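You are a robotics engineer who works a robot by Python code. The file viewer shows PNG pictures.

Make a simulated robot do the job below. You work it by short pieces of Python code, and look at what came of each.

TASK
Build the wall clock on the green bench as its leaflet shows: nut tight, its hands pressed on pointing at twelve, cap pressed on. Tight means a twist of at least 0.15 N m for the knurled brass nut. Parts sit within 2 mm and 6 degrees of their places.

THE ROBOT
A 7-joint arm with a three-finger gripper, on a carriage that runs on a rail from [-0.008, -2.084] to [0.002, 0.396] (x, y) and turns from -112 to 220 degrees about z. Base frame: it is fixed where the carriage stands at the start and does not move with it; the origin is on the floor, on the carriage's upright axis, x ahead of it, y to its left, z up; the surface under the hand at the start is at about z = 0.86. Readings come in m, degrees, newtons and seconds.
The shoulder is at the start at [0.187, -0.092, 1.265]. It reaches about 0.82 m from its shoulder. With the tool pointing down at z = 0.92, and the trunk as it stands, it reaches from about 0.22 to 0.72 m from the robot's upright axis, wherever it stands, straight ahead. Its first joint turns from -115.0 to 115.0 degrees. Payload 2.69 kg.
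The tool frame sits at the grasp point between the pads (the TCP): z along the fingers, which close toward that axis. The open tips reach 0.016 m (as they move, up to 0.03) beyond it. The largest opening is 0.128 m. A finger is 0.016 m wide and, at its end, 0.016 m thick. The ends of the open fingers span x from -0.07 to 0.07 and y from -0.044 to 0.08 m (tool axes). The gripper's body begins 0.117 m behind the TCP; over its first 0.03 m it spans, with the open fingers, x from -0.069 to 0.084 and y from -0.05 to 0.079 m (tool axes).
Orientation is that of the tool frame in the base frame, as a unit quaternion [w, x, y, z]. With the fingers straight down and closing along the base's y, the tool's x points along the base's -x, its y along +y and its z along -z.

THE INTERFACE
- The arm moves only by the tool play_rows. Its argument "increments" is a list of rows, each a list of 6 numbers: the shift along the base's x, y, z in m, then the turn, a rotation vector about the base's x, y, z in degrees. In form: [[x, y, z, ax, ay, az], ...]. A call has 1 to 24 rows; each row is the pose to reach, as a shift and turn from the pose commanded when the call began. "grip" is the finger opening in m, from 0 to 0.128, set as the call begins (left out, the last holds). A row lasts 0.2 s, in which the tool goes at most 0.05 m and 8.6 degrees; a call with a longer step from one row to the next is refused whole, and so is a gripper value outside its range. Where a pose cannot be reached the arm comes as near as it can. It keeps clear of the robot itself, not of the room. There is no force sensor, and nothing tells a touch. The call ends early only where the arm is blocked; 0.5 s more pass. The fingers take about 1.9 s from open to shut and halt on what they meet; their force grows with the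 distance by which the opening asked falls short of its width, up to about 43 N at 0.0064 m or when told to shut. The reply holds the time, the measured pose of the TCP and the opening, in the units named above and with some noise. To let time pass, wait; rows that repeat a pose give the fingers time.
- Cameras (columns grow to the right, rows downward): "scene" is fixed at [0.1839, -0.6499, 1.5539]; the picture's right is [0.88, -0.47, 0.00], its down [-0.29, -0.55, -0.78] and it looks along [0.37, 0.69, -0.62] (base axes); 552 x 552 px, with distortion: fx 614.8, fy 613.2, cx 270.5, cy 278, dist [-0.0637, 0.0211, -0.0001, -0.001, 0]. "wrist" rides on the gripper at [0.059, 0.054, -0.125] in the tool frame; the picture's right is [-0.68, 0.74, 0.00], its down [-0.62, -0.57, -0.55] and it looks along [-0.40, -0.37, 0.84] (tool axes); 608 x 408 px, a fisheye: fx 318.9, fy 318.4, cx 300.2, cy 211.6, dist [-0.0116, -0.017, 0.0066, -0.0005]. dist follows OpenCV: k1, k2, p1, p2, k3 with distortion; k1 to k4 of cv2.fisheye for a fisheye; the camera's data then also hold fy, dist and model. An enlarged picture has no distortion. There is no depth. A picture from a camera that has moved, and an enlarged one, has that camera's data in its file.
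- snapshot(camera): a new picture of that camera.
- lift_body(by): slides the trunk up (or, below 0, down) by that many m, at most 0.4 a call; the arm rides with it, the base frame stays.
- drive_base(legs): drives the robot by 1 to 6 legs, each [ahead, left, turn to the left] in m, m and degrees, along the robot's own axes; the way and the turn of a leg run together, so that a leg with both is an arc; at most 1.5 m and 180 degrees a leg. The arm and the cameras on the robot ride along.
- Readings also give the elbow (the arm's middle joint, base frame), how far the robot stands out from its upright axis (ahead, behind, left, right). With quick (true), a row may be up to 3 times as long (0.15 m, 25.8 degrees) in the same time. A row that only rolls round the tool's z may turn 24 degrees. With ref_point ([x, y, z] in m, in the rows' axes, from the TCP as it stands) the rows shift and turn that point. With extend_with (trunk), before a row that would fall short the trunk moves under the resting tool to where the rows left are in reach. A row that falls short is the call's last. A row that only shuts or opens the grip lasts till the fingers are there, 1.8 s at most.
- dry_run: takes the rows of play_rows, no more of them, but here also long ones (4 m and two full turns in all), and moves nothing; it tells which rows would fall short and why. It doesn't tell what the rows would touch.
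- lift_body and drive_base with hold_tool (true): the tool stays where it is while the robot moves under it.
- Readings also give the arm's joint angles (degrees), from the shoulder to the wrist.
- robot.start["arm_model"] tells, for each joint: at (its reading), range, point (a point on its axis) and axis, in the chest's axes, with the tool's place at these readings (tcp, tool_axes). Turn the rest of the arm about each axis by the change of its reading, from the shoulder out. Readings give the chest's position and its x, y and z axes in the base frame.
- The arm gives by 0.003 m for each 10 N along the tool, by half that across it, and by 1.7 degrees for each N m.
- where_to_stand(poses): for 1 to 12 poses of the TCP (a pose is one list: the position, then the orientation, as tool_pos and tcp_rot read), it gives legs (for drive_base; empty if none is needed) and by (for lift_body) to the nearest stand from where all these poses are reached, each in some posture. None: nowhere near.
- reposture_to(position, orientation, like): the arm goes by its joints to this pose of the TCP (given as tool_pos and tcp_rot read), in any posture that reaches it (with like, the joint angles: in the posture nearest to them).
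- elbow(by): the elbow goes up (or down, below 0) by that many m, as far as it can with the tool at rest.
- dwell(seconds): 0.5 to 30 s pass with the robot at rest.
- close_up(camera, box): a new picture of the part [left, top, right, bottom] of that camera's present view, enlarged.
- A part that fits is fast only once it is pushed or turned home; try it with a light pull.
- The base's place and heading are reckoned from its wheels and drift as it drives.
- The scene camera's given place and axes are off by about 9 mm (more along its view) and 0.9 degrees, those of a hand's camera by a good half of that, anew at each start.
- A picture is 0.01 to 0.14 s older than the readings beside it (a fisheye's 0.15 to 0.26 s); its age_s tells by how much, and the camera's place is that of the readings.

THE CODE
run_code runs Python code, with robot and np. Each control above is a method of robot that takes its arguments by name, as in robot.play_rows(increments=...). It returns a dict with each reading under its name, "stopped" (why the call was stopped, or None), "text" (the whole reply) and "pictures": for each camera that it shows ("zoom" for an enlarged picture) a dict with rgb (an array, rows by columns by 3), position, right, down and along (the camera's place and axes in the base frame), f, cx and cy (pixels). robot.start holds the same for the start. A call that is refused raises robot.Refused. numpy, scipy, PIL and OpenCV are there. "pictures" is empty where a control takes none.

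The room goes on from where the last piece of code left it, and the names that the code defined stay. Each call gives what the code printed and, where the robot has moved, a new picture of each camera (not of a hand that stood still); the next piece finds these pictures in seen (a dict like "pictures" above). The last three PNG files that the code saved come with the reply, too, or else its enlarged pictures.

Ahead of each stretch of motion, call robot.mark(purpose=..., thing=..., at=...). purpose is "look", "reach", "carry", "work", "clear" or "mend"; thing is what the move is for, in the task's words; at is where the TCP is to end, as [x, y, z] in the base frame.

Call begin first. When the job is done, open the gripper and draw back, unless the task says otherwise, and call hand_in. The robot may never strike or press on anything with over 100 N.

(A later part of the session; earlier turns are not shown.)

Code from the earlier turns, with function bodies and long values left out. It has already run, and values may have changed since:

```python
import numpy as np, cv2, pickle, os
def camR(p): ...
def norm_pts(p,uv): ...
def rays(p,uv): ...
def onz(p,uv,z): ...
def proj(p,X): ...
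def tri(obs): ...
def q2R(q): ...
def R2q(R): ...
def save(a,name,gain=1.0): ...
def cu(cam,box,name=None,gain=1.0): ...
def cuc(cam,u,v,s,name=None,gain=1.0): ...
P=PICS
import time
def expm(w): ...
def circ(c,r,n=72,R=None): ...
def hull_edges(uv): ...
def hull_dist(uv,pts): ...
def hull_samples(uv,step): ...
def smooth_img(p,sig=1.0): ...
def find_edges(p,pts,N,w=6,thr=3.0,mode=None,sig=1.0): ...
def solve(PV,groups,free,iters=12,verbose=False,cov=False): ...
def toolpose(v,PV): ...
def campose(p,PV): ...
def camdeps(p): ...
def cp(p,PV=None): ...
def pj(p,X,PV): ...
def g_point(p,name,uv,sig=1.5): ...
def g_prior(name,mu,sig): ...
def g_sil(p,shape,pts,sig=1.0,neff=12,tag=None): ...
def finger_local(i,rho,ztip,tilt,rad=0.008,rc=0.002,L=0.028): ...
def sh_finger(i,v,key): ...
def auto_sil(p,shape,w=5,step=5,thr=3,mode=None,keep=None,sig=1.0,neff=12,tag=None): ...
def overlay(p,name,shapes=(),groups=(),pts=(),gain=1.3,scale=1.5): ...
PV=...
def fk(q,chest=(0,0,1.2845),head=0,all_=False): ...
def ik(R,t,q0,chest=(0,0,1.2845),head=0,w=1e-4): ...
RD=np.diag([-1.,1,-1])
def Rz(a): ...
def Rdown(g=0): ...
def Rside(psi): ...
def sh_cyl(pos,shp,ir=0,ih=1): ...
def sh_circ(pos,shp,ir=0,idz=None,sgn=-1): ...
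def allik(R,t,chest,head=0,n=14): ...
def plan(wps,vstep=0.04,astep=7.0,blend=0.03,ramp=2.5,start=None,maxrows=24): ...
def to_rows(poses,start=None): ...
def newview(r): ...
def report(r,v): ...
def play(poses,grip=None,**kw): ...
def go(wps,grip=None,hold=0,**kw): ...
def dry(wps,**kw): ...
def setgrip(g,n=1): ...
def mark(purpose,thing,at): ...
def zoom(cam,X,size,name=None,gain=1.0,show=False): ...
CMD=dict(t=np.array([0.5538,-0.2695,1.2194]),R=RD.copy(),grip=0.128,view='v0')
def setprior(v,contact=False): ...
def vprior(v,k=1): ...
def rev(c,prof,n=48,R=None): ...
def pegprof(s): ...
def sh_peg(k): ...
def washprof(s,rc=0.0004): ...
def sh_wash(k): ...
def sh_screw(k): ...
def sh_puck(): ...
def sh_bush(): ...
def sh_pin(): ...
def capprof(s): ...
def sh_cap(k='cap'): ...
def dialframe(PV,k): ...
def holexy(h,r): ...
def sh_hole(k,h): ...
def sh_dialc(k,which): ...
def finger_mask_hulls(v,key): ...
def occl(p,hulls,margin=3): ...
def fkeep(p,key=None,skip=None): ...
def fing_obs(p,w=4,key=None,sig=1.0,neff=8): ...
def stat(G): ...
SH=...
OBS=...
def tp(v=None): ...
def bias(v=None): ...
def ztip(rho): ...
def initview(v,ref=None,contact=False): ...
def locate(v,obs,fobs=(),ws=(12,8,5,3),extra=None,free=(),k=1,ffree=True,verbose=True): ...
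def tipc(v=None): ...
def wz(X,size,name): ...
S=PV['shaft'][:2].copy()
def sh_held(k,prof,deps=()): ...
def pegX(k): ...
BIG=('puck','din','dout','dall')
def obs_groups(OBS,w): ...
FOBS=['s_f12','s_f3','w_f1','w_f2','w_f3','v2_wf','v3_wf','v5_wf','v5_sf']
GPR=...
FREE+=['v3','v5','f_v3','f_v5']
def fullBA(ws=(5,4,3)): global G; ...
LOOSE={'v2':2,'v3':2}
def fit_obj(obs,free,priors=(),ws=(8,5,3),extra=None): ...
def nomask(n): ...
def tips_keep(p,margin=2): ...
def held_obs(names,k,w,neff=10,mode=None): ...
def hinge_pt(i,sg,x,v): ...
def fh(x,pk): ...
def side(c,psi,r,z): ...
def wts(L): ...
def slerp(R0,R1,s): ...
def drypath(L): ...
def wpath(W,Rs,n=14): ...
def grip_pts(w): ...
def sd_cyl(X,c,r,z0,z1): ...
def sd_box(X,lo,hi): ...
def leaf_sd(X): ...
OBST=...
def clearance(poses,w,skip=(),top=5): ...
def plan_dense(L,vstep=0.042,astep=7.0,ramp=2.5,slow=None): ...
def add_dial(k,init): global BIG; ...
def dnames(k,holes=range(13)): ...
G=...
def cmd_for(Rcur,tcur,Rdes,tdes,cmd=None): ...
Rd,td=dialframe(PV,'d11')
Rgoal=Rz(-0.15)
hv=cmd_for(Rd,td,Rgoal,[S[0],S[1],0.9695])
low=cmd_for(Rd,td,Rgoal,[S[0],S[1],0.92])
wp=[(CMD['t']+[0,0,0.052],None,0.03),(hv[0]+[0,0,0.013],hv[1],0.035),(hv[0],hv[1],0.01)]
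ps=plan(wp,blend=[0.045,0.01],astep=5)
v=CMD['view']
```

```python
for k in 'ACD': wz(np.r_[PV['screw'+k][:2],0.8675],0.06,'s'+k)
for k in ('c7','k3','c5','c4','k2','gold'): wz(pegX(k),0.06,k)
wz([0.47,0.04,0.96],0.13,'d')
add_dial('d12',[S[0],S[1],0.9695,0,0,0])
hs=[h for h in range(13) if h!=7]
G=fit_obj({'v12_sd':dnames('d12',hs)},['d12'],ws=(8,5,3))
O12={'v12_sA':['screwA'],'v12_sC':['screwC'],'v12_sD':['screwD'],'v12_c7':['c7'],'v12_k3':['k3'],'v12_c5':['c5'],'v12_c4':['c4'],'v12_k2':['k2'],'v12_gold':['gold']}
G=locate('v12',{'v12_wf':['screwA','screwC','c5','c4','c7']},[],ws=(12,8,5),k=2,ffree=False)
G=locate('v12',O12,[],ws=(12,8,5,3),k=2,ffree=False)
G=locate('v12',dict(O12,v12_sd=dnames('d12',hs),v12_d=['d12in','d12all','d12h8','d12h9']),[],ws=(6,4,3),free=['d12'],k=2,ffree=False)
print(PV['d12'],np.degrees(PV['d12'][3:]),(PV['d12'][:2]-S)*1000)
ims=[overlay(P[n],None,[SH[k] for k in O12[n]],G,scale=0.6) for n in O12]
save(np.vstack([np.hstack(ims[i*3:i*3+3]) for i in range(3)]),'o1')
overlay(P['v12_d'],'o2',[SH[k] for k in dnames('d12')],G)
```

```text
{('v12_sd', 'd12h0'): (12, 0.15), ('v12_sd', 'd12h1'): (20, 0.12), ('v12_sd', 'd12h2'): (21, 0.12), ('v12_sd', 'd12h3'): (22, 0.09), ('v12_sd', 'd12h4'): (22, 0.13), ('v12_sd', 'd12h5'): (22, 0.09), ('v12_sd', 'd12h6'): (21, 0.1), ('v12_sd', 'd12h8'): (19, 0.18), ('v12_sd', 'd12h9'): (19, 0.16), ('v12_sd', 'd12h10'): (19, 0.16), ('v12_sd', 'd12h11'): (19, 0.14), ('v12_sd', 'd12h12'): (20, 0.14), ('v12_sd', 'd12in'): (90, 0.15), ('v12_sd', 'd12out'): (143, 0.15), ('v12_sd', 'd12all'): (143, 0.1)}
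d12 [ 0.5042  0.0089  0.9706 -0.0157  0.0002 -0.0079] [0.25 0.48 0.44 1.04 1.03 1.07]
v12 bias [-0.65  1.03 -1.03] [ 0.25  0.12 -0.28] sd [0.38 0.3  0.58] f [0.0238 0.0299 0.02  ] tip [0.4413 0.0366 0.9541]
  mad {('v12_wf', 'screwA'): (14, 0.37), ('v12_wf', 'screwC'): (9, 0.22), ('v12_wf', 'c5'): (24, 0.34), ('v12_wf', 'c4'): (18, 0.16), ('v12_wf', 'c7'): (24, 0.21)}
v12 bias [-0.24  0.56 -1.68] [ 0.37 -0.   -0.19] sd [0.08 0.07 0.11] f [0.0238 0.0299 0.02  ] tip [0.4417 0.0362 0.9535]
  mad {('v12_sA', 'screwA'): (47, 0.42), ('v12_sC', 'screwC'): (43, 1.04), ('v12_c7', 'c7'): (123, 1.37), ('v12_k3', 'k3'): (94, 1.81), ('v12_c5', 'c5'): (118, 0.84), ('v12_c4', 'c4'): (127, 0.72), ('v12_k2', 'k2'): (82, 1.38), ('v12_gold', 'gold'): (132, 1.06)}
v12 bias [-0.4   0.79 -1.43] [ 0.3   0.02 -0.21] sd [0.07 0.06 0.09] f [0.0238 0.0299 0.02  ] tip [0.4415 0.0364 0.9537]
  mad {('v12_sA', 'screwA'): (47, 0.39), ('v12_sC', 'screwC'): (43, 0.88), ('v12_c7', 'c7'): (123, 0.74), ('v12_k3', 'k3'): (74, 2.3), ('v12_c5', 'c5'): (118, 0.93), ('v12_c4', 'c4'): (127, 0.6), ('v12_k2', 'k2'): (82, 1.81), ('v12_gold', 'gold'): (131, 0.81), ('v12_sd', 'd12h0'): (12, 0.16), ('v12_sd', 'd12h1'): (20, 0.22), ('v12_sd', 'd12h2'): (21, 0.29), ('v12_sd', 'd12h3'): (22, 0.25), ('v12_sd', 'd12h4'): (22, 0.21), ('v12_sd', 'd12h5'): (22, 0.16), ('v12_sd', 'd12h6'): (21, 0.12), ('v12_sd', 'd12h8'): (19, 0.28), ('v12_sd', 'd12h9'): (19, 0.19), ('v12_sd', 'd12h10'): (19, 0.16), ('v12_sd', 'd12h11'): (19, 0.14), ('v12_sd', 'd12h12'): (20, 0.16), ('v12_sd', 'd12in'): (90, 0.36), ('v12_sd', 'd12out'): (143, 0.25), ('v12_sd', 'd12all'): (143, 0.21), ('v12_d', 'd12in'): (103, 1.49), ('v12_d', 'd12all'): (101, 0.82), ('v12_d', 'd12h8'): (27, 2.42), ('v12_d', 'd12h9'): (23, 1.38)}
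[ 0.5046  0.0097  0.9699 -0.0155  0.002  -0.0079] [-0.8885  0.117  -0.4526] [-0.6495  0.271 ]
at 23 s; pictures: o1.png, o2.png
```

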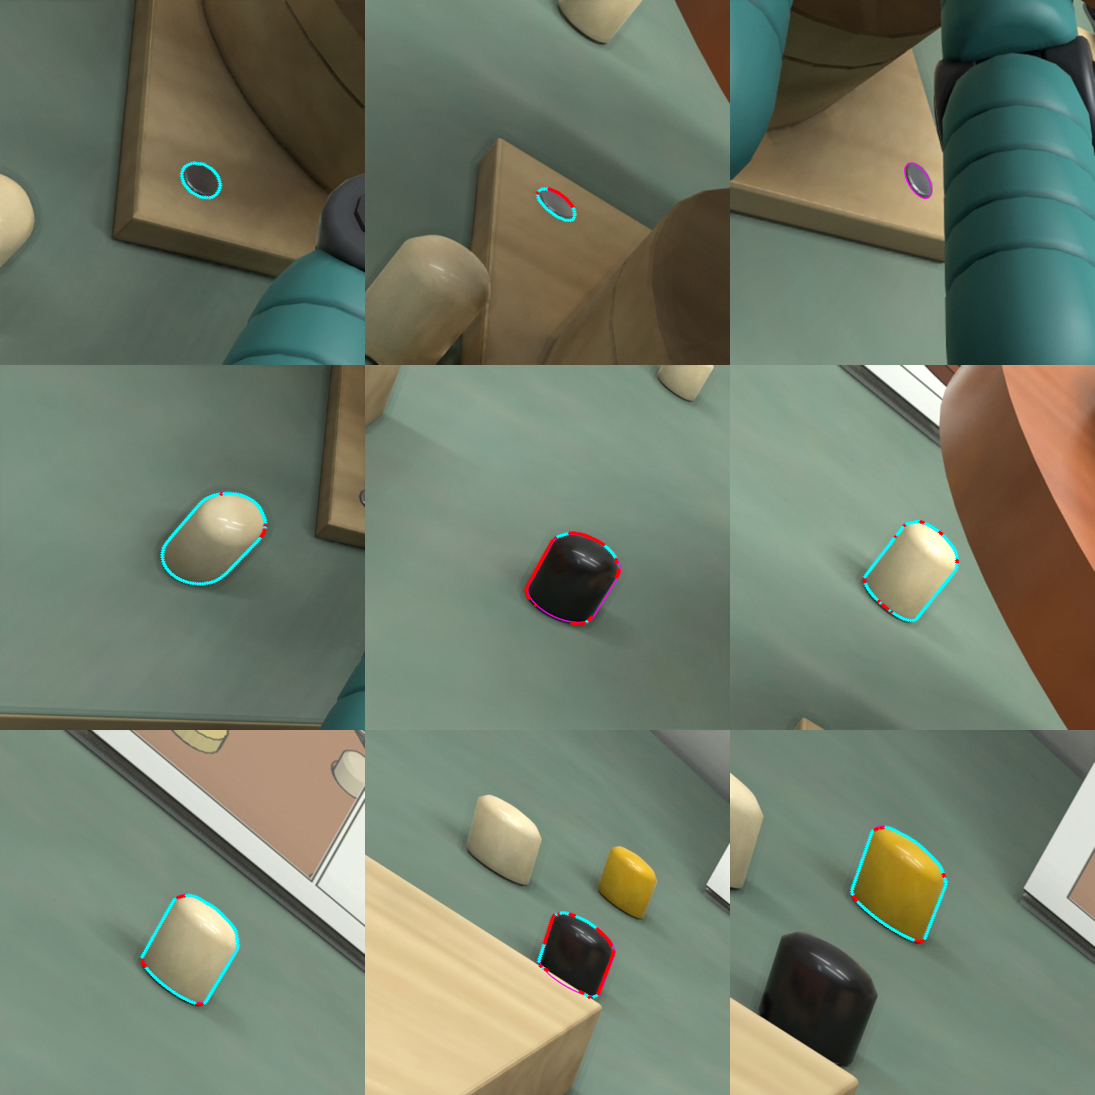

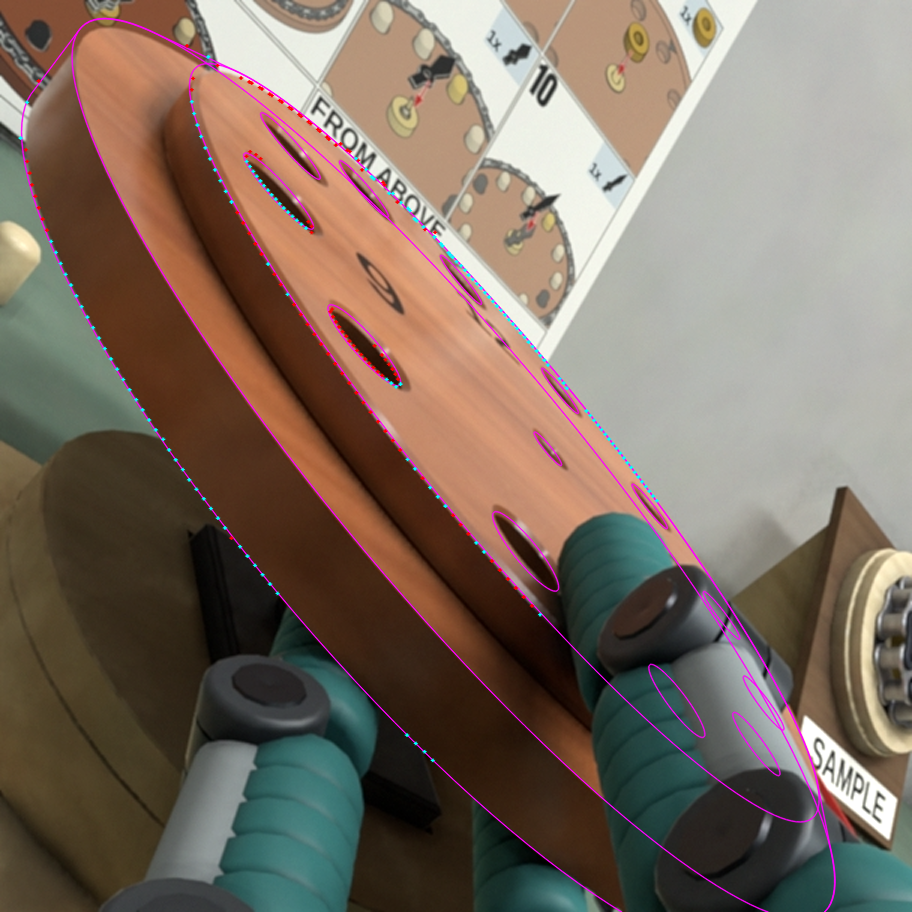

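```python
def sh_dialc(k,which):
    def fn(PV):
        R,t=dialframe(PV,k); s=PV['dialS']; ch=PV['dialC'][0]
        prof={'in':[(s[3],0),(s[3]-ch,ch)],'out':[(s[4],-s[5])],'all':[(s[4],-s[5]),(s[4],-s[6]),(s[3],0),(s[3]-ch,ch)]}[which]
        return rev([0,0,0],prof,144)@R.T+t
    return fn,[k,'dialS','dialC']
PV['dialC']=np.array([0.0008])
for w in ('in','out','all'):
    SH['d'+w]=sh_dialc('dial0',w)
    for k in ('d11','d12'): SH[k+w]=sh_dialc(k,w)
OBS.update(O12); OBS['v12_k2']=[]; OBS['v12_sD']=['screwD']
OBS.update(v12_sd=dnames('d12',hs),v12_d=['d12in','d12all','d12h8','d12h9'],v11_sd=dnames('d11',hs),v11_wf=['d11in','d11all'],v11_c7=['c7'],v8_wf=['din','dall'])
FOBS+=['v8_sf','v8_wf','v11_sf','v11_wf','v12_wf']
GPR+=[g_prior('f_v8',[0.0288,0.030,0.02],[0.0005,0.0005,0.02]),g_prior('f_v11',[0.0237,0.0298,0.02],[0.0005,0.0005,0.02]),g_prior('f_v12',[0.0237,0.0298,0.02],[0.0005,0.0005,0.02]),g_prior('dialC',[0.0008],[0.0003])]
FREE+=['v8','v11','v12','f_v8','f_v11','f_v12','d11','d12','dialC']; LOOSE.update(v8=1.5,v11=3,v12=3)
t0=time.time(); sd=fullBA((8,5,3)); print(time.time()-t0)
for k in ('scene','mount','shaft','shS','dial0','dialS','dialC','d11','d12','ztab','pegS','nut','bw','c7','k1'): print(k,PV[k],(sd[k]*1000).round(2))
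print({g['tag']:round(float(np.median(abs(g['f'](PV)))),2) for g in G if np.median(abs(g['f'](PV)))>0.6})
print((PV['d12'][:2]-PV['shaft'][:2])*1000,np.degrees(PV['d12'][3:]))
overlay(P['v12_d'],'o2',[SH[k] for k in dnames('d12')],G)
```

```text
8 727.4408331423961
5 581.9979750676563
3 456.7510495902556
37.631654024124146
scene [-0.007   0.015   0.0055 -0.0051  0.0108 -0.0007] [0.4  0.41 0.94 0.87 0.96 0.92]
mount [ 0.0026 -0.0105  0.0035  0.0051 -0.0016 -0.0014] [0.81 0.78 0.38 0.16 0.16 0.41]
shaft [0.505  0.0094 0.9461] [0.38 0.39 0.44]
shS [0.0039 0.906  0.9301 0.0017] [0.03 0.46 0.47 0.03]
dial0 [0.4956 0.2554 0.9085 0.4327 0.     0.    ] [0.49 0.64 0.49 1.21 0.1  0.1 ]
dialS [0.0712 0.0071 0.0042 0.0881 0.1033 0.0071 0.0192] [0.11 0.03 0.09 0.14 0.16 0.06 0.06]
dialC [0.0003] [0.14]
d11 [0.4961 0.2561 0.9323 0.4313 0.0017 0.0086] [0.55 0.92 0.66 1.51 1.02 1.03]
d12 [ 0.5047  0.0093  0.9704 -0.0148  0.0009 -0.0052] [0.38 0.4  0.43 1.33 0.8  0.82]
ztab [0.8597] [0.48]
pegS [0.007  0.02   0.0038 1.0178] [  0.02   0.2    0.24 120.07]
nut [ 0.7233 -0.0613  0.8766] [0.48 0.4  0.48]
bw [ 0.6951 -0.0866  0.8769] [0.45 0.39 0.48]
c7 [0.4164 0.1114] [0.44 0.49]
k1 [0.7607 0.3991] [0.74 0.96]
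{('v2_jig', 'screwB'): 0.8, ('v2_jig', 'screwC'): 0.76, ('w_l1', 'screwB'): 0.67, ('w_l1', 'screwC'): 0.64, ('v2_wf', 'bw'): 0.61, ('v5_sC', 'screwC'): 0.6, ('v5_nut', 'nut'): 0.78, ('v5_puck', 'puck'): 0.67, ('v3_c5', 'c5'): 0.73, ('v12_sC', 'screwC'): 0.99, ('v12_c7', 'c7'): 0.85, ('v12_k3', 'k3'): 0.85, ('v12_d', 'd12all'): 0.62, ('v12_d', 'd12h8'): 1.53, ('v12_d', 'd12h9'): 2.35, ('fing', 'v11', 1): 1.18, ('fing', 'v12', 1): 1.01}
[-0.2976 -0.1278] [-0.8454  0.0542 -0.2974]
at 23 s; pictures: o2.png
```

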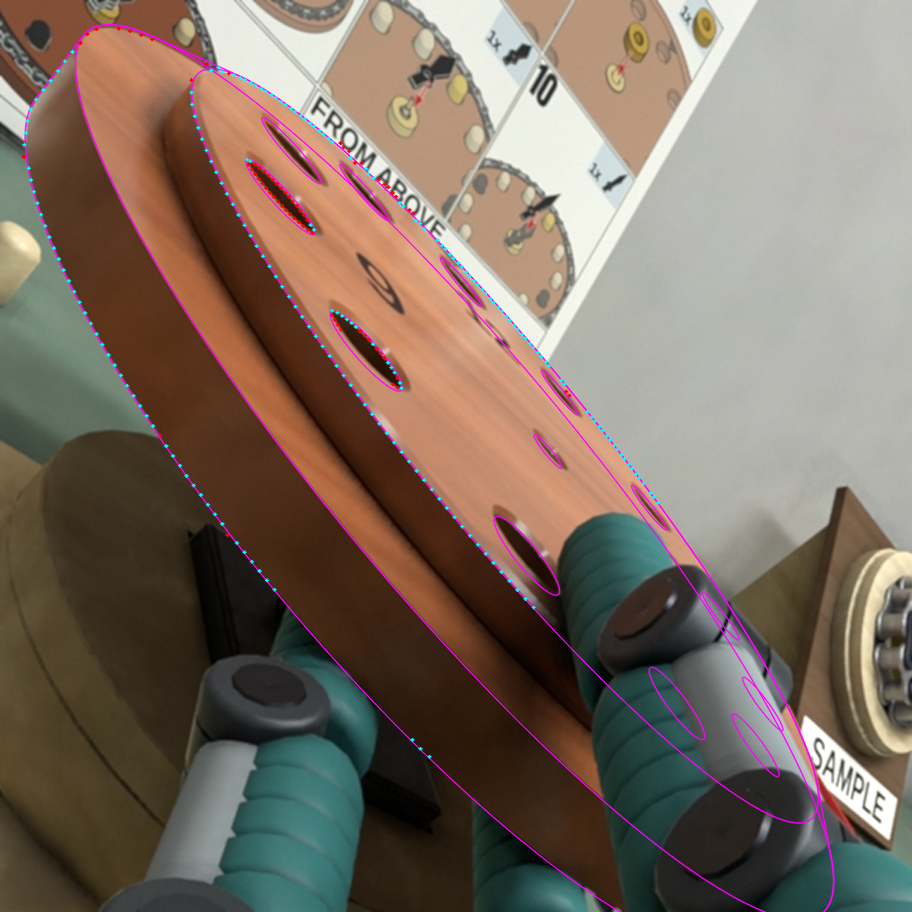

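```python
S=PV['shaft'][:2].copy()
Rd,td=dialframe(PV,'d12')
a=cmd_for(Rd,td,Rgoal,[S[0],S[1],0.965]); b_=cmd_for(Rd,td,Rgoal,[S[0],S[1],0.9275])
r=go([(a[0],a[1],0.005),(b_[0],b_[1],0.006)],blend=0.001,ramp=1.5,hold=1)
def dial_look(k,z):
    v=CMD['view']; initview(v,'v12')
    zoom('scene',[S[0],S[1],z-0.01],0.24,v+'_sd',1.6,True)
    zoom('scene',[S[0],S[1],z+0.005],0.06,v+'_sh',1.6,True)
    wz([0.47,0.04,z-0.01],0.14,'d'); wz([0.44,0.073,0.8675],0.06,'sA'); wz(pegX('c7'),0.06,'c7'); wz(pegX('k3'),0.06,'k3'); wz(pegX('c4'),0.06,'c4')
    add_dial(k,[S[0],S[1],z,0,0,0])
    G=fit_obj({v+'_sd':dnames(k,hs[1:])},[k],ws=(8,5,3))
    G=locate(v,{v+'_sA':['screwA'],v+'_c7':['c7'],v+'_k3':['k3'],v+'_sd':dnames(k,hs[1:]),v+'_d':[k+'in',k+'all']},[],ws=(12,8,5,3),free=[k],k=3,ffree=False,verbose=False)
    print(PV[k],np.degrees(PV[k][3:]),(PV[k][:2]-S)*1000,'bias',bias(v))
    overlay(P[v+'_d'],'o2',[SH[k+'in'],SH[k+'all']],G)
dial_look('d13',0.9275)
```

```text
v13 t=25.4 stop: None cmd [0.414  0.0459 0.9125] read-cmd [-0.1 -0.6 -0.8] cam-cmd [ 0.5  2.  -1.4] rot [-0.03  0.17 -0.02] w 0.0315 q [-34.6, -88.3, 114.9, 122.7, 141.0, -54.9, 147.0] chest [-0.0006, 0.0004, 1.2209]
{('v13_sd', 'd13h1'): (22, 0.15), ('v13_sd', 'd13h2'): (23, 0.21), ('v13_sd', 'd13h3'): (24, 0.25), ('v13_sd', 'd13h4'): (24, 0.3), ('v13_sd', 'd13h5'): (23, 0.24), ('v13_sd', 'd13h6'): (23, 0.16), ('v13_sd', 'd13h8'): (21, 0.08), ('v13_sd', 'd13h9'): (21, 0.17), ('v13_sd', 'd13h10'): (20, 0.13), ('v13_sd', 'd13h11'): (21, 0.12), ('v13_sd', 'd13h12'): (21, 0.14), ('v13_sd', 'd13in'): (101, 0.22), ('v13_sd', 'd13out'): (153, 0.15), ('v13_sd', 'd13all'): (158, 0.15)}
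d13 [ 0.5061  0.0089  0.9266  0.0009 -0.0044  0.0056] [0.23 0.44 0.44 0.95 0.99 1.02]
[ 0.5056  0.0079  0.9276  0.0013 -0.005   0.0068] [ 0.072  -0.2858  0.3924] [ 0.6078 -1.5277] bias (array([-0.0001,  0.0006,  0.0005]), array([0.2704, 0.4487, 0.1796]))
at 25 s; pictures: scene, wrist, v13_sd.png, v13_sh.png, o2.png
```

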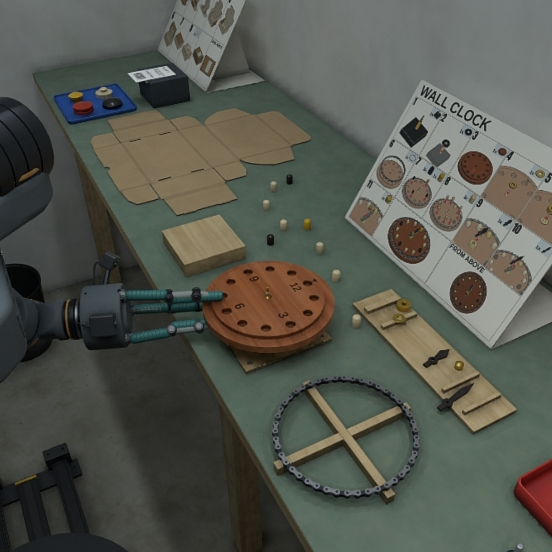

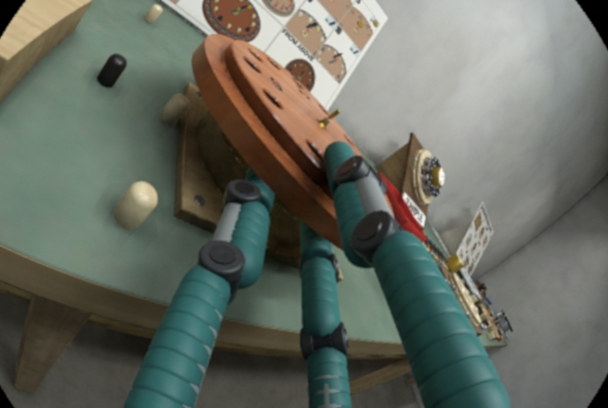

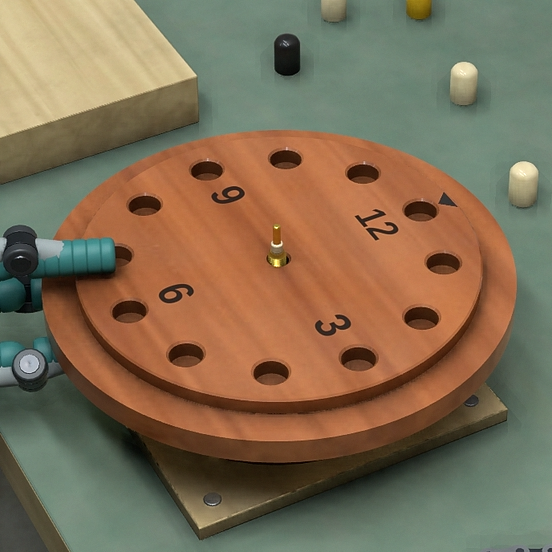

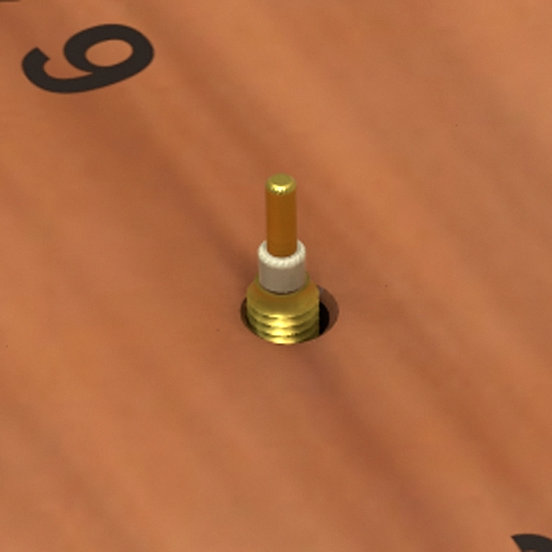

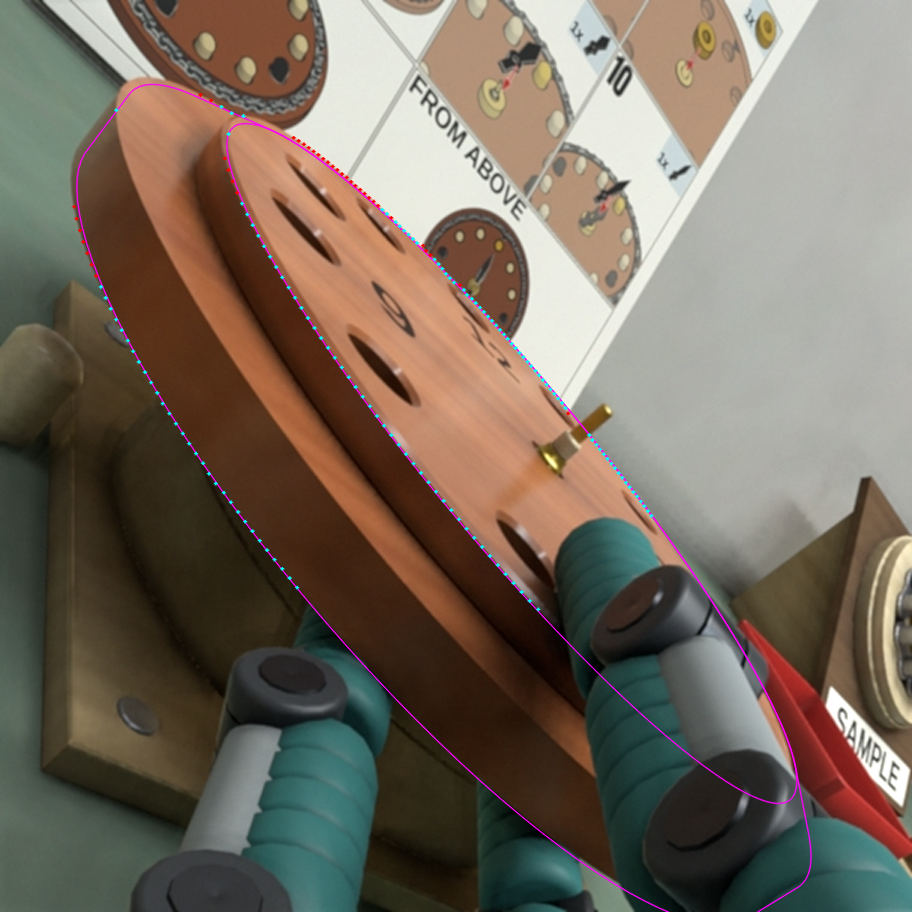

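```python
r=go([(CMD['t']+[-0.0007,0.0004,-0.0075],None,0.003)],ramp=1,hold=1)
def dial_look(k,z):
    v=CMD['view']; initview(v,'v12')
    zoom('scene',[S[0],S[1],z-0.01],0.24,v+'_sd',1.6,True)
    zoom('scene',[S[0],S[1],z+0.008],0.06,v+'_sh',1.6,True)
    wz([0.47,0.04,z-0.01],0.14,'d'); wz([0.44,0.073,0.8675],0.09,'sA'); wz(pegX('c7'),0.09,'c7'); wz(pegX('k3'),0.09,'k3'); 
    add_dial(k,[S[0],S[1],z,0,0,0])
    G=fit_obj({v+'_sd':dnames(k,hs[1:])},[k],ws=(8,5,3))
    G=locate(v,{v+'_sA':['screwA'],v+'_c7':['c7'],v+'_k3':['k3'],v+'_sd':dnames(k,hs[1:]),v+'_d':[k+'in',k+'all','pin']},[],ws=(14,12,10,8,6,5,3),free=[k],k=3,ffree=False,verbose=False)
    print(PV[k],np.degrees(PV[k][3:]),(PV[k][:2]-S)*1000,'bias',bias(v))
    overlay(P[v+'_d'],'o2',[SH[k+'in'],SH[k+'all'],SH['pin']],G)
dial_look('d14',0.92)
```

```text
v14 t=26.6 stop: None cmd [0.4133 0.0463 0.905 ] read-cmd [ 0.4  0.6 -0.5] cam-cmd [ 1.1  3.1 -0.5] rot [-0.01  0.08 -0.07] w 0.0315 q [-35.0, -87.6, 116.0, 120.5, 141.8, -56.0, 146.4] chest [-0.0007, 0.0004, 1.2209]
{('v14_sd', 'd14h1'): (22, 0.15), ('v14_sd', 'd14h2'): (23, 0.18), ('v14_sd', 'd14h3'): (24, 0.26), ('v14_sd', 'd14h4'): (24, 0.26), ('v14_sd', 'd14h5'): (24, 0.31), ('v14_sd', 'd14h6'): (23, 0.2), ('v14_sd', 'd14h8'): (21, 0.09), ('v14_sd', 'd14h9'): (21, 0.16), ('v14_sd', 'd14h10'): (20, 0.16), ('v14_sd', 'd14h11'): (21, 0.14), ('v14_sd', 'd14h12'): (21, 0.1), ('v14_sd', 'd14in'): (102, 0.29), ('v14_sd', 'd14out'): (154, 0.16), ('v14_sd', 'd14all'): (155, 0.16)}
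d14 [ 0.506   0.0098  0.9191  0.0014 -0.0042  0.0042] [0.23 0.45 0.45 0.96 1.   1.04]
[ 0.5058  0.0094  0.9196  0.0018 -0.004   0.0052] [ 0.1029 -0.2306  0.2998] [ 0.8176 -0.0467] bias (array([ 0.0001,  0.001 , -0.0001]), array([0.1836, 0.3885, 0.0439]))
at 27 s; pictures: scene, wrist, v14_sd.png, v14_sh.png, o2.png
```

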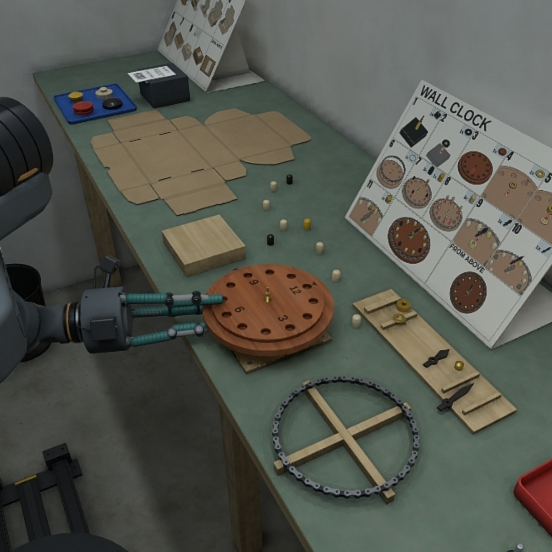

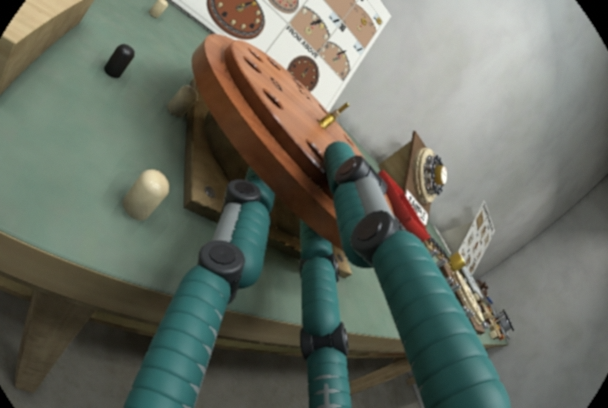

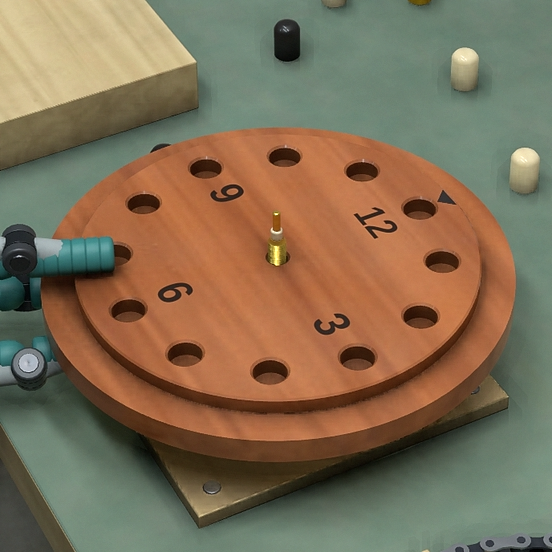

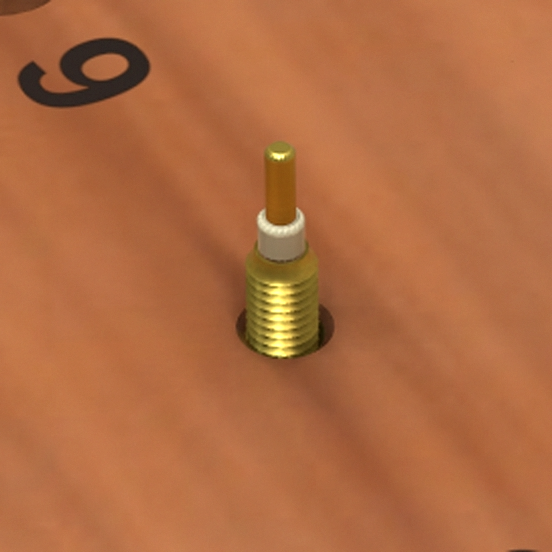

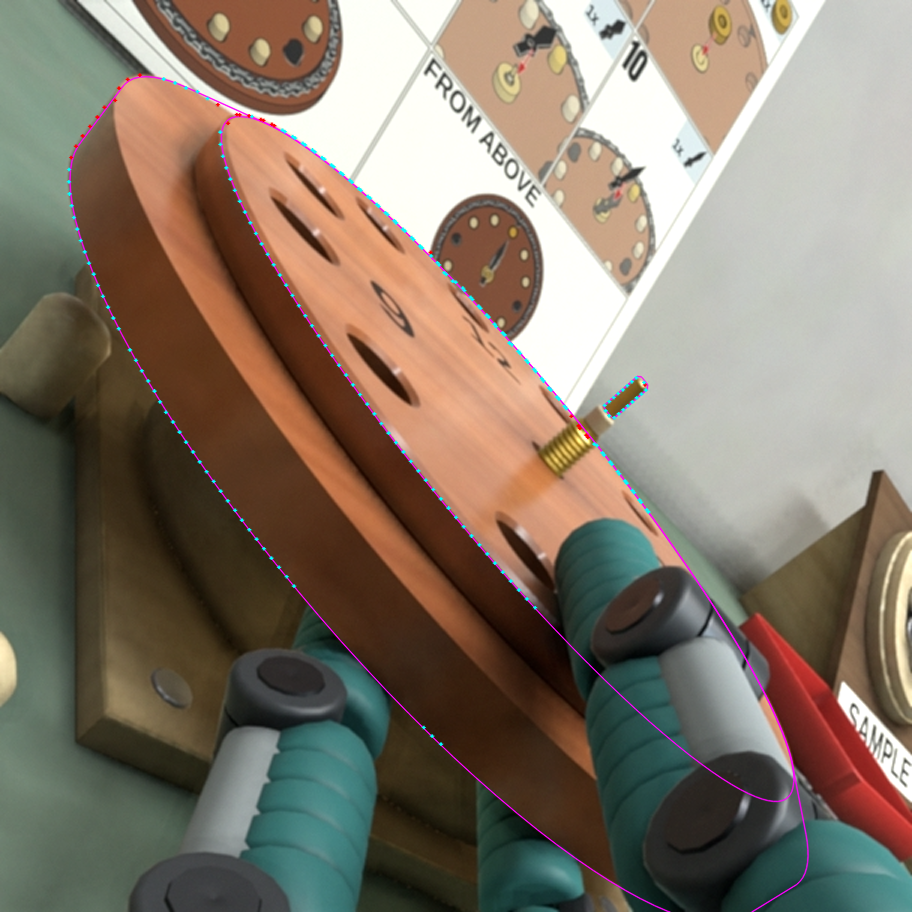

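```python
print('rail2',onz(cp(P['v3_wf']),[(170,482),(175,511),(470,428),(440,468)],0.8752),PV['bw'])
Dc=np.array([S[0],S[1],0.918])
OBST['dial']=lambda X:sd_cyl(X,S,0.1033,0.899,0.919)
c0=CMD['t']+[-0.0004,0,-0.0013]; Rs_=CMD['R'].copy(); u=Rs_[:,2]
ret=c0-0.048*u+[0,0,-0.0005]; up=ret+[0,0,0.065]
bwh=np.array([0.695,-0.0893,0.935])
for gam in (0,):
  for mid in ([0.33,0.20,1.19],[0.36,0.15,1.2],[0.40,0.10,1.2],[0.33,0.26,1.19]):
    L=[(ret,Rs_),(up,Rs_)]+wpath([up-0.28*u,mid,bwh+[0,0,0.30]],[Rs_,Rdown(gam)],18)+[(bwh,Rdown(gam))]
    print(mid,L[10][0].round(2),drypath(L)[:200],clearance(L,0.042,top=3))
```

```text
rail2 [[ 0.6616 -0.0828  0.8752]
 [ 0.6608 -0.0892  0.8752]
 [ 0.7116 -0.0826  0.8752]
 [ 0.7057 -0.0898  0.8752]] [ 0.6951 -0.0866  0.8769]
[0.33, 0.2, 1.19] [0.54 0.24 1.01] would fall short: row 3, 4, 5, 6, 7, 8, 9, 10, 11, 12, 13, 14, 15, 16, 17, 18, 19, 20, 21 (row 3: the arm would meet the robot's body; short by 0.021 m and 3.0 degrees; another posture of the arm reac [('table', 13.3, 0), ('dial', 14.8, 0), ('c7', 23.3, 0)]
[0.36, 0.15, 1.2] [0.57 0.19 1.02] would fall short: row 3, 4, 5, 6, 7, 8, 9, 10, 11, 12, 13, 14, 15, 16, 17, 18, 19, 20, 21 (row 3: the arm would meet the robot's body; short by 0.022 m and 4.0 degrees; another posture of the arm reac [('table', 13.3, 0), ('dial', 14.8, 0), ('c7', 23.3, 0)]
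[0.4, 0.1, 1.2] [0.61 0.14 1.02] would fall short: row 3, 4, 5, 6, 7, 8, 9, 10, 11, 12, 13, 14, 15, 16, 17, 18, 19, 20, 21 (row 3: the arm would meet the robot's body; short by 0.023 m and 4.0 degrees; another posture of the arm reac [('table', 13.3, 0), ('dial', 14.8, 0), ('c7', 23.3, 0)]
[0.33, 0.26, 1.19] [0.54 0.3  1.01] would fall short: row 3, 4, 5, 6, 7, 8, 9, 10, 11, 12, 13, 14, 15, 16, 17, 18, 19, 20, 21 (row 3: the arm would meet the robot's body; short by 0.024 m and 4.0 degrees; another posture of the arm reac [('table', 13.3, 0), ('dial', 14.8, 0), ('c7', 23.3, 0)]
at 27 s; pictures: scene, wrist
```

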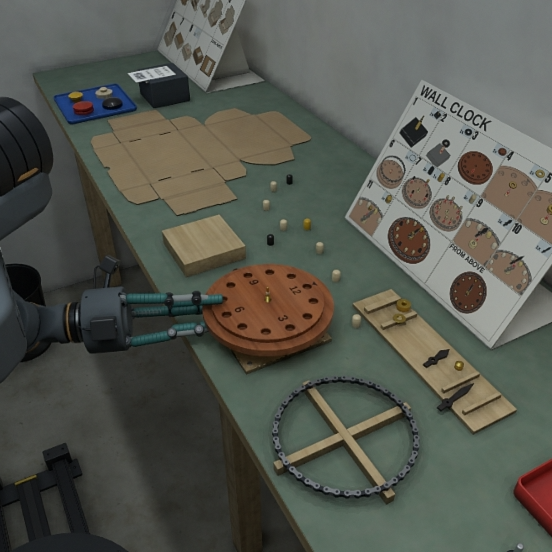

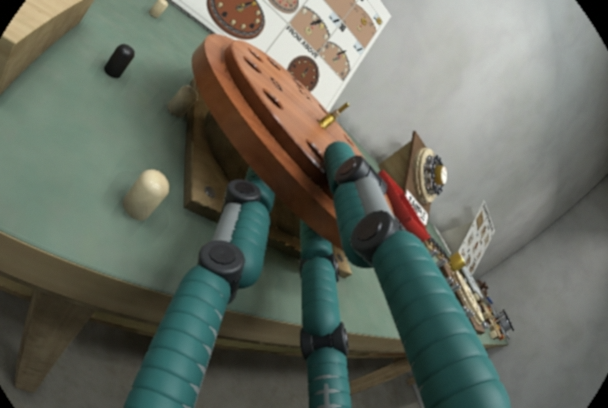

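```python
up=ret+[0,0.01,0.055]
res=[]
for m1,m2 in (([0.20,0.27,1.09],[0.45,0.17,1.22]),([0.16,0.28,1.06],[0.42,0.22,1.21]),([0.22,0.32,1.10],[0.47,0.22,1.22]),([0.24,0.24,1.07],[0.47,0.14,1.21])):
    W=wpath([up-0.28*u,m1,m2,bwh+[0,0,0.30]],[Rs_,slerp(Rs_,RD,0.3),slerp(Rs_,RD,0.72),RD],18)
    L=[(ret,Rs_),(up,Rs_)]+W+[(bwh,RD)]
    print(m1,L[7][0].round(2),L[13][0].round(2),drypath(L)[:220],clearance(L,0.042,top=4))
    res.append(L)
```

```text
[0.2, 0.27, 1.09] [0.46 0.27 0.99] [0.57 0.22 0.97] would fall short: row 4, 5, 6, 7, 8, 9, 10, 11, 12, 13, 14, 15, 16, 17, 18, 19, 20, 21 (row 4: the arm would meet the robot's body; short by 0.029 m and 5.0 degrees; another posture of the arm reaches the last pose; with [('table', 13.3, 0), ('dial', 14.8, 0), ('c7', 23.3, 0), ('plate', 26.6, 0)]
[0.16, 0.28, 1.06] [0.42 0.28 0.96] [0.54 0.27 0.96] every row is in reach [('table', 13.3, 0), ('dial', 14.8, 0), ('c7', 23.3, 0), ('riser', 24.1, 8)]
[0.22, 0.32, 1.1] [0.48 0.32 1.  ] [0.59 0.27 0.97] would fall short: row 4, 5, 6, 7, 8, 9, 10, 11, 12, 13, 14, 15, 16, 17, 18, 19, 20, 21 (row 4: the arm would meet the robot's body; short by 0.035 m and 4.0 degrees; another posture of the arm reaches the last pose; with [('table', 13.3, 0), ('dial', 14.8, 0), ('c7', 23.3, 0), ('plate', 26.6, 0)]
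[0.24, 0.24, 1.07] [0.5  0.24 0.97] [0.59 0.19 0.96] would fall short: row 5, 6, 7, 8, 9, 10, 11, 12, 13, 14, 15, 16, 17, 18, 19, 20, 21 (row 5: the arm would meet the robot's body; short by 0.029 m and 5.0 degrees; another posture of the arm reaches the last pose; with ex [('table', 13.3, 0), ('dial', 14.8, 0), ('c7', 23.3, 0), ('plate', 26.6, 0)]
at 27 s; pictures: scene, wrist
```

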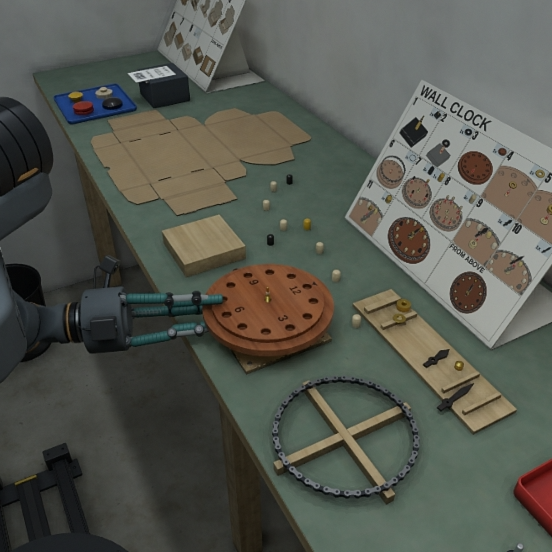

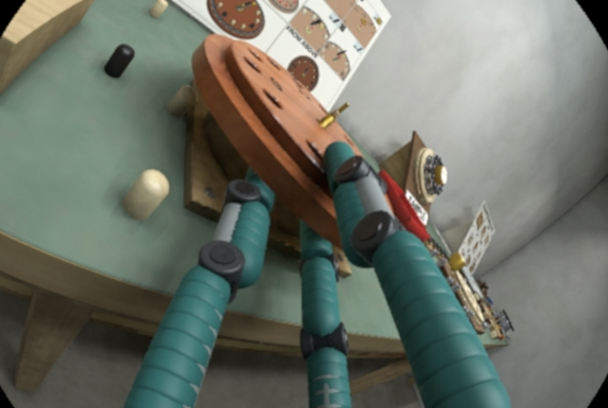

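```python
r=go([(c0,None,0.002)],ramp=0.5)
mark('clear','dial',ret)
r=setgrip(0.042)
v=CMD['view']; initview(v,'v14')
zoom('scene',[S[0],S[1],0.91],0.24,v+'_sd',1.6,True); zoom('scene',[S[0],S[1],0.927],0.06,v+'_sh',1.6,True)
add_dial('d16',[S[0],S[1],0.9185,0,0,0])
G=fit_obj({v+'_sd':dnames('d16',hs[1:])},['d16'],ws=(8,5,3)); print(np.degrees(PV['d16'][3:]))
up=ret+[0,0.018,0.05]
W=wpath([up-0.28*u,[0.15,0.285,1.055],[0.42,0.21,1.22],bwh+[0,0,0.305]],[Rs_,slerp(Rs_,RD,0.3),slerp(Rs_,RD,0.72),RD],45)
L=[(c0+(ret-c0)*s,Rs_) for s in (0.5,1)]+[(up,Rs_)]+W+[(bwh,RD)]
ps=plan_dense(L,vstep=0.046,astep=8,slow=lambda l:0.02 if l[0][2]<0.91 else 0.046)
print(len(ps),clearance(ps,0.042))
print(drypath([ps[i] for i in np.unique(np.linspace(0,len(ps)-1,24).round().astype(int))]))
q=np.array(r['joint angles'])
for t,R in ps: q,e=ik(R,t,q,(0,0,1.221))
print(q)
```

```text
v15 t=27.2 stop: None cmd [0.4129 0.0463 0.9037] read-cmd [0.8 0.5 0.5] cam-cmd [0.7 2.3 0.3] rot [-0.03 -0.15 -0.04] w 0.0315 q [-35.1, -87.5, 116.2, 120.2, 142.0, -56.1, 146.4] chest [-0.0008, 0.0004, 1.2209]
v16 t=27.7 stop: None cmd [0.4129 0.0463 0.9037] read-cmd [ 1.2 -0.4  0.2] cam-cmd [ 1.1  2.7 -0.8] rot [ 0.05 -0.11  0.05] w 0.0418 q [-35.0, -87.5, 116.4, 120.0, 142.0, -56.2, 146.4] chest [-0.0008, 0.0004, 1.2209]
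{('v16_sd', 'd16h1'): (22, 0.11), ('v16_sd', 'd16h2'): (23, 0.25), ('v16_sd', 'd16h3'): (24, 0.33), ('v16_sd', 'd16h4'): (24, 0.3), ('v16_sd', 'd16h5'): (24, 0.23), ('v16_sd', 'd16h6'): (23, 0.24), ('v16_sd', 'd16h8'): (21, 0.12), ('v16_sd', 'd16h9'): (21, 0.19), ('v16_sd', 'd16h10'): (21, 0.17), ('v16_sd', 'd16h11'): (21, 0.07), ('v16_sd', 'd16h12'): (21, 0.13), ('v16_sd', 'd16in'): (98, 0.2), ('v16_sd', 'd16out'): (156, 0.16), ('v16_sd', 'd16all'): (154, 0.16)}
d16 [0.506  0.0098 0.919  0.0019 0.0005 0.0009] [0.23 0.44 0.44 0.95 1.01 1.05]
[0.1093 0.0295 0.0536]
28 [('dial', 1.6, 0), ('puck', 8.7, 0), ('plate', 13.5, 1), ('table', 13.7, 1), ('c7', 13.8, 1)]
every row is in reach
[ 10.7905  -3.6907  63.398   61.1377 -17.6769  65.0115 -24.7794]
at 28 s; pictures: scene, wrist, v16_sd.png, v16_sh.png
```

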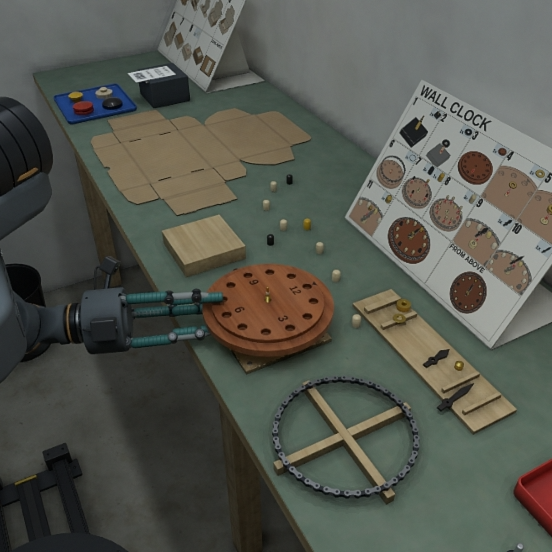

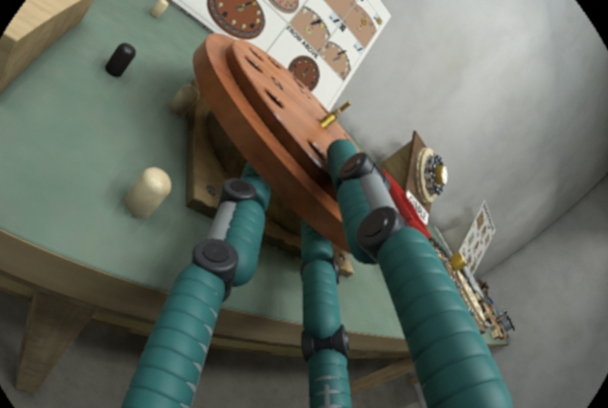

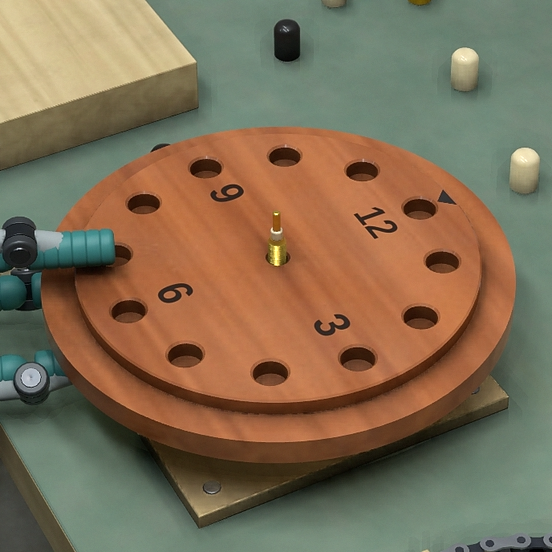

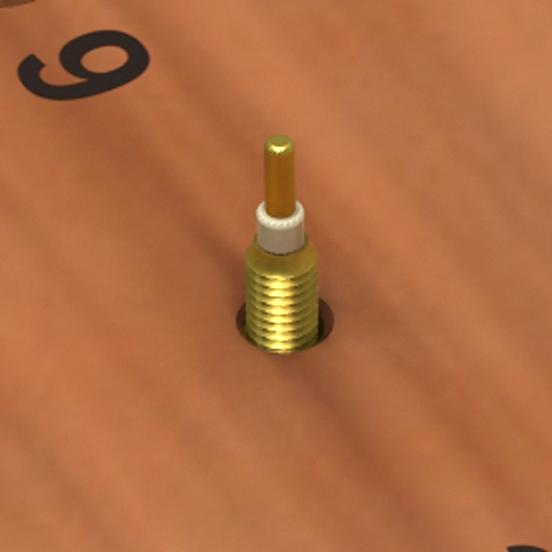

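```python
ret=c0-0.048*u+[0,0,-0.0012]
r=go([(c0-0.01*u+[0,0,-0.001],None),(ret,None)],vstep=0.02,ramp=1,blend=0.005)
L=[(up,Rs_)]+W+[(bwh,RD)]
ps=plan_dense(L,vstep=0.047,astep=8,ramp=2.2); print(len(ps),clearance(ps,0.042))
txt=drypath(ps[:24]); print(txt)
if len(ps)<=24 and txt.startswith('every'):
    mark('reach','brass washer',[0.695,-0.0893,0.904])
    r=play(ps+([ps[-1]] if len(ps)<24 else []),grip=0.034); print(r['text'])
```

```text
v17 t=29.0 stop: None cmd [0.3682 0.0636 0.9024] read-cmd [-0.2 -0.5 -0.4] cam-cmd [ 0.6  1.  -2.3] rot [0.04 0.03 0.03] w 0.0418 q [-60.8, -77.8, 121.6, 119.3, 153.2, -40.8, 132.4] chest [-0.0, 0.0001, 1.2253]
25 [('dial', 15.8, 0), ('riser', 22.0, 7), ('table', 22.1, 0), ('c7', 23.8, 0), ('plate', 32.3, 0)]
every row is in reach
at 29 s; pictures: scene, wrist
```

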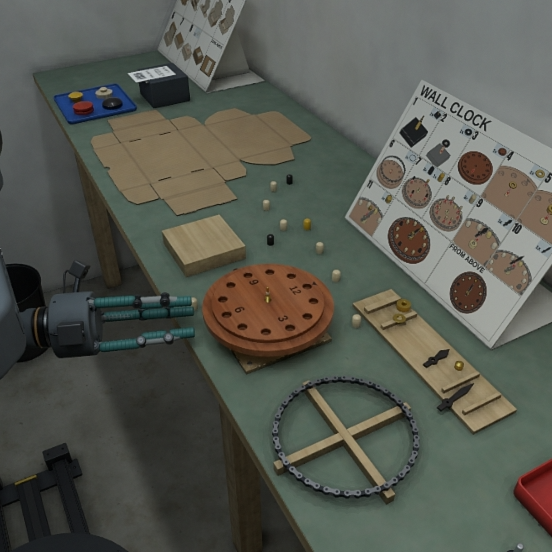

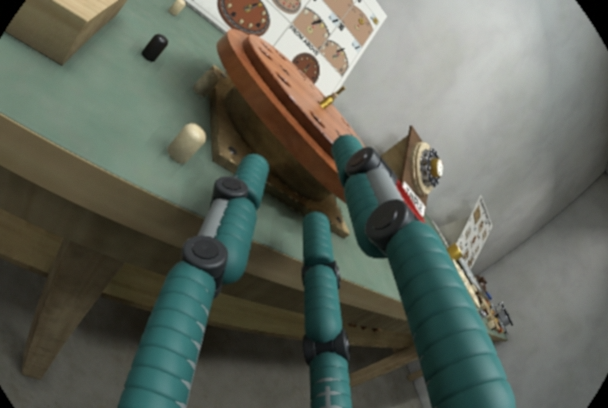

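```python
mark('reach','brass washer',[0.695,-0.0893,0.904])
r=play(ps[:24],grip=0.034)
if not r['stopped']:
    r=go([(np.array([0.695,-0.0893,0.914]),RD)],vstep=0.015,ramp=1,hold=1); print(r['text'])
    v=CMD['view']; initview(v)
    zoom('wrist',[0.70,-0.08,0.877],0.085,v+'_wf',1.3,True)
    zoom('scene',[0.70,-0.08,0.885],0.10,v+'_sf',1.6,True)
```

```text
v18 t=34.2 stop: None cmd [ 0.6942 -0.0868  0.9428] read-cmd [ 0.2 -2.   0.8] cam-cmd [-0.4 -1.7  2.3] rot [ 0.05  0.07 -0.35] w 0.0335 q [9.3, -1.8, 63.2, 60.8, -18.0, 66.0, -25.2] chest [-0.0001, 0.0008, 1.2272]
v19 t=35.2 stop: None cmd [ 0.695  -0.0893  0.914 ] read-cmd [ 0.9 -0.2  0.1] cam-cmd [ 0.6 -0.1  0.3] rot [-0.03 -0.09 -0.35] w 0.0335 q [9.2, -1.6, 67.2, 60.0, -16.8, 62.0, -24.0] chest [-0.0003, 0.0005, 1.2272]
time_s: 35.2
tool_pos: [0.6959, -0.0895, 0.9141]
tcp_rot: [-0.002, 0.003, 1.0, 0.0]
width: 0.0335
joint angles: [9.2, -1.6, 67.2, 60.0, -16.8, 62.0, -24.0]
elbow: [0.4904, -0.0618, 1.307]
joints allow a turn about the tool's z of: [210.0, -150.0]
trunk travel left (down, up): [-0.842, 0.148]
robot x, y, heading: [-0.0025, 0.0018, -0.0]
stands out: [0.765, 0.218, 0.606, 2.295]
chest position: [-0.0003, 0.0005, 1.2272]
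chest axes: [[1.0, 0.0, 0.0001], [0.0, 1.0, 0.0], [-0.0001, 0.0, 1.0]]
at 35 s; pictures: scene, wrist, v19_wf.png, v19_sf.png
```

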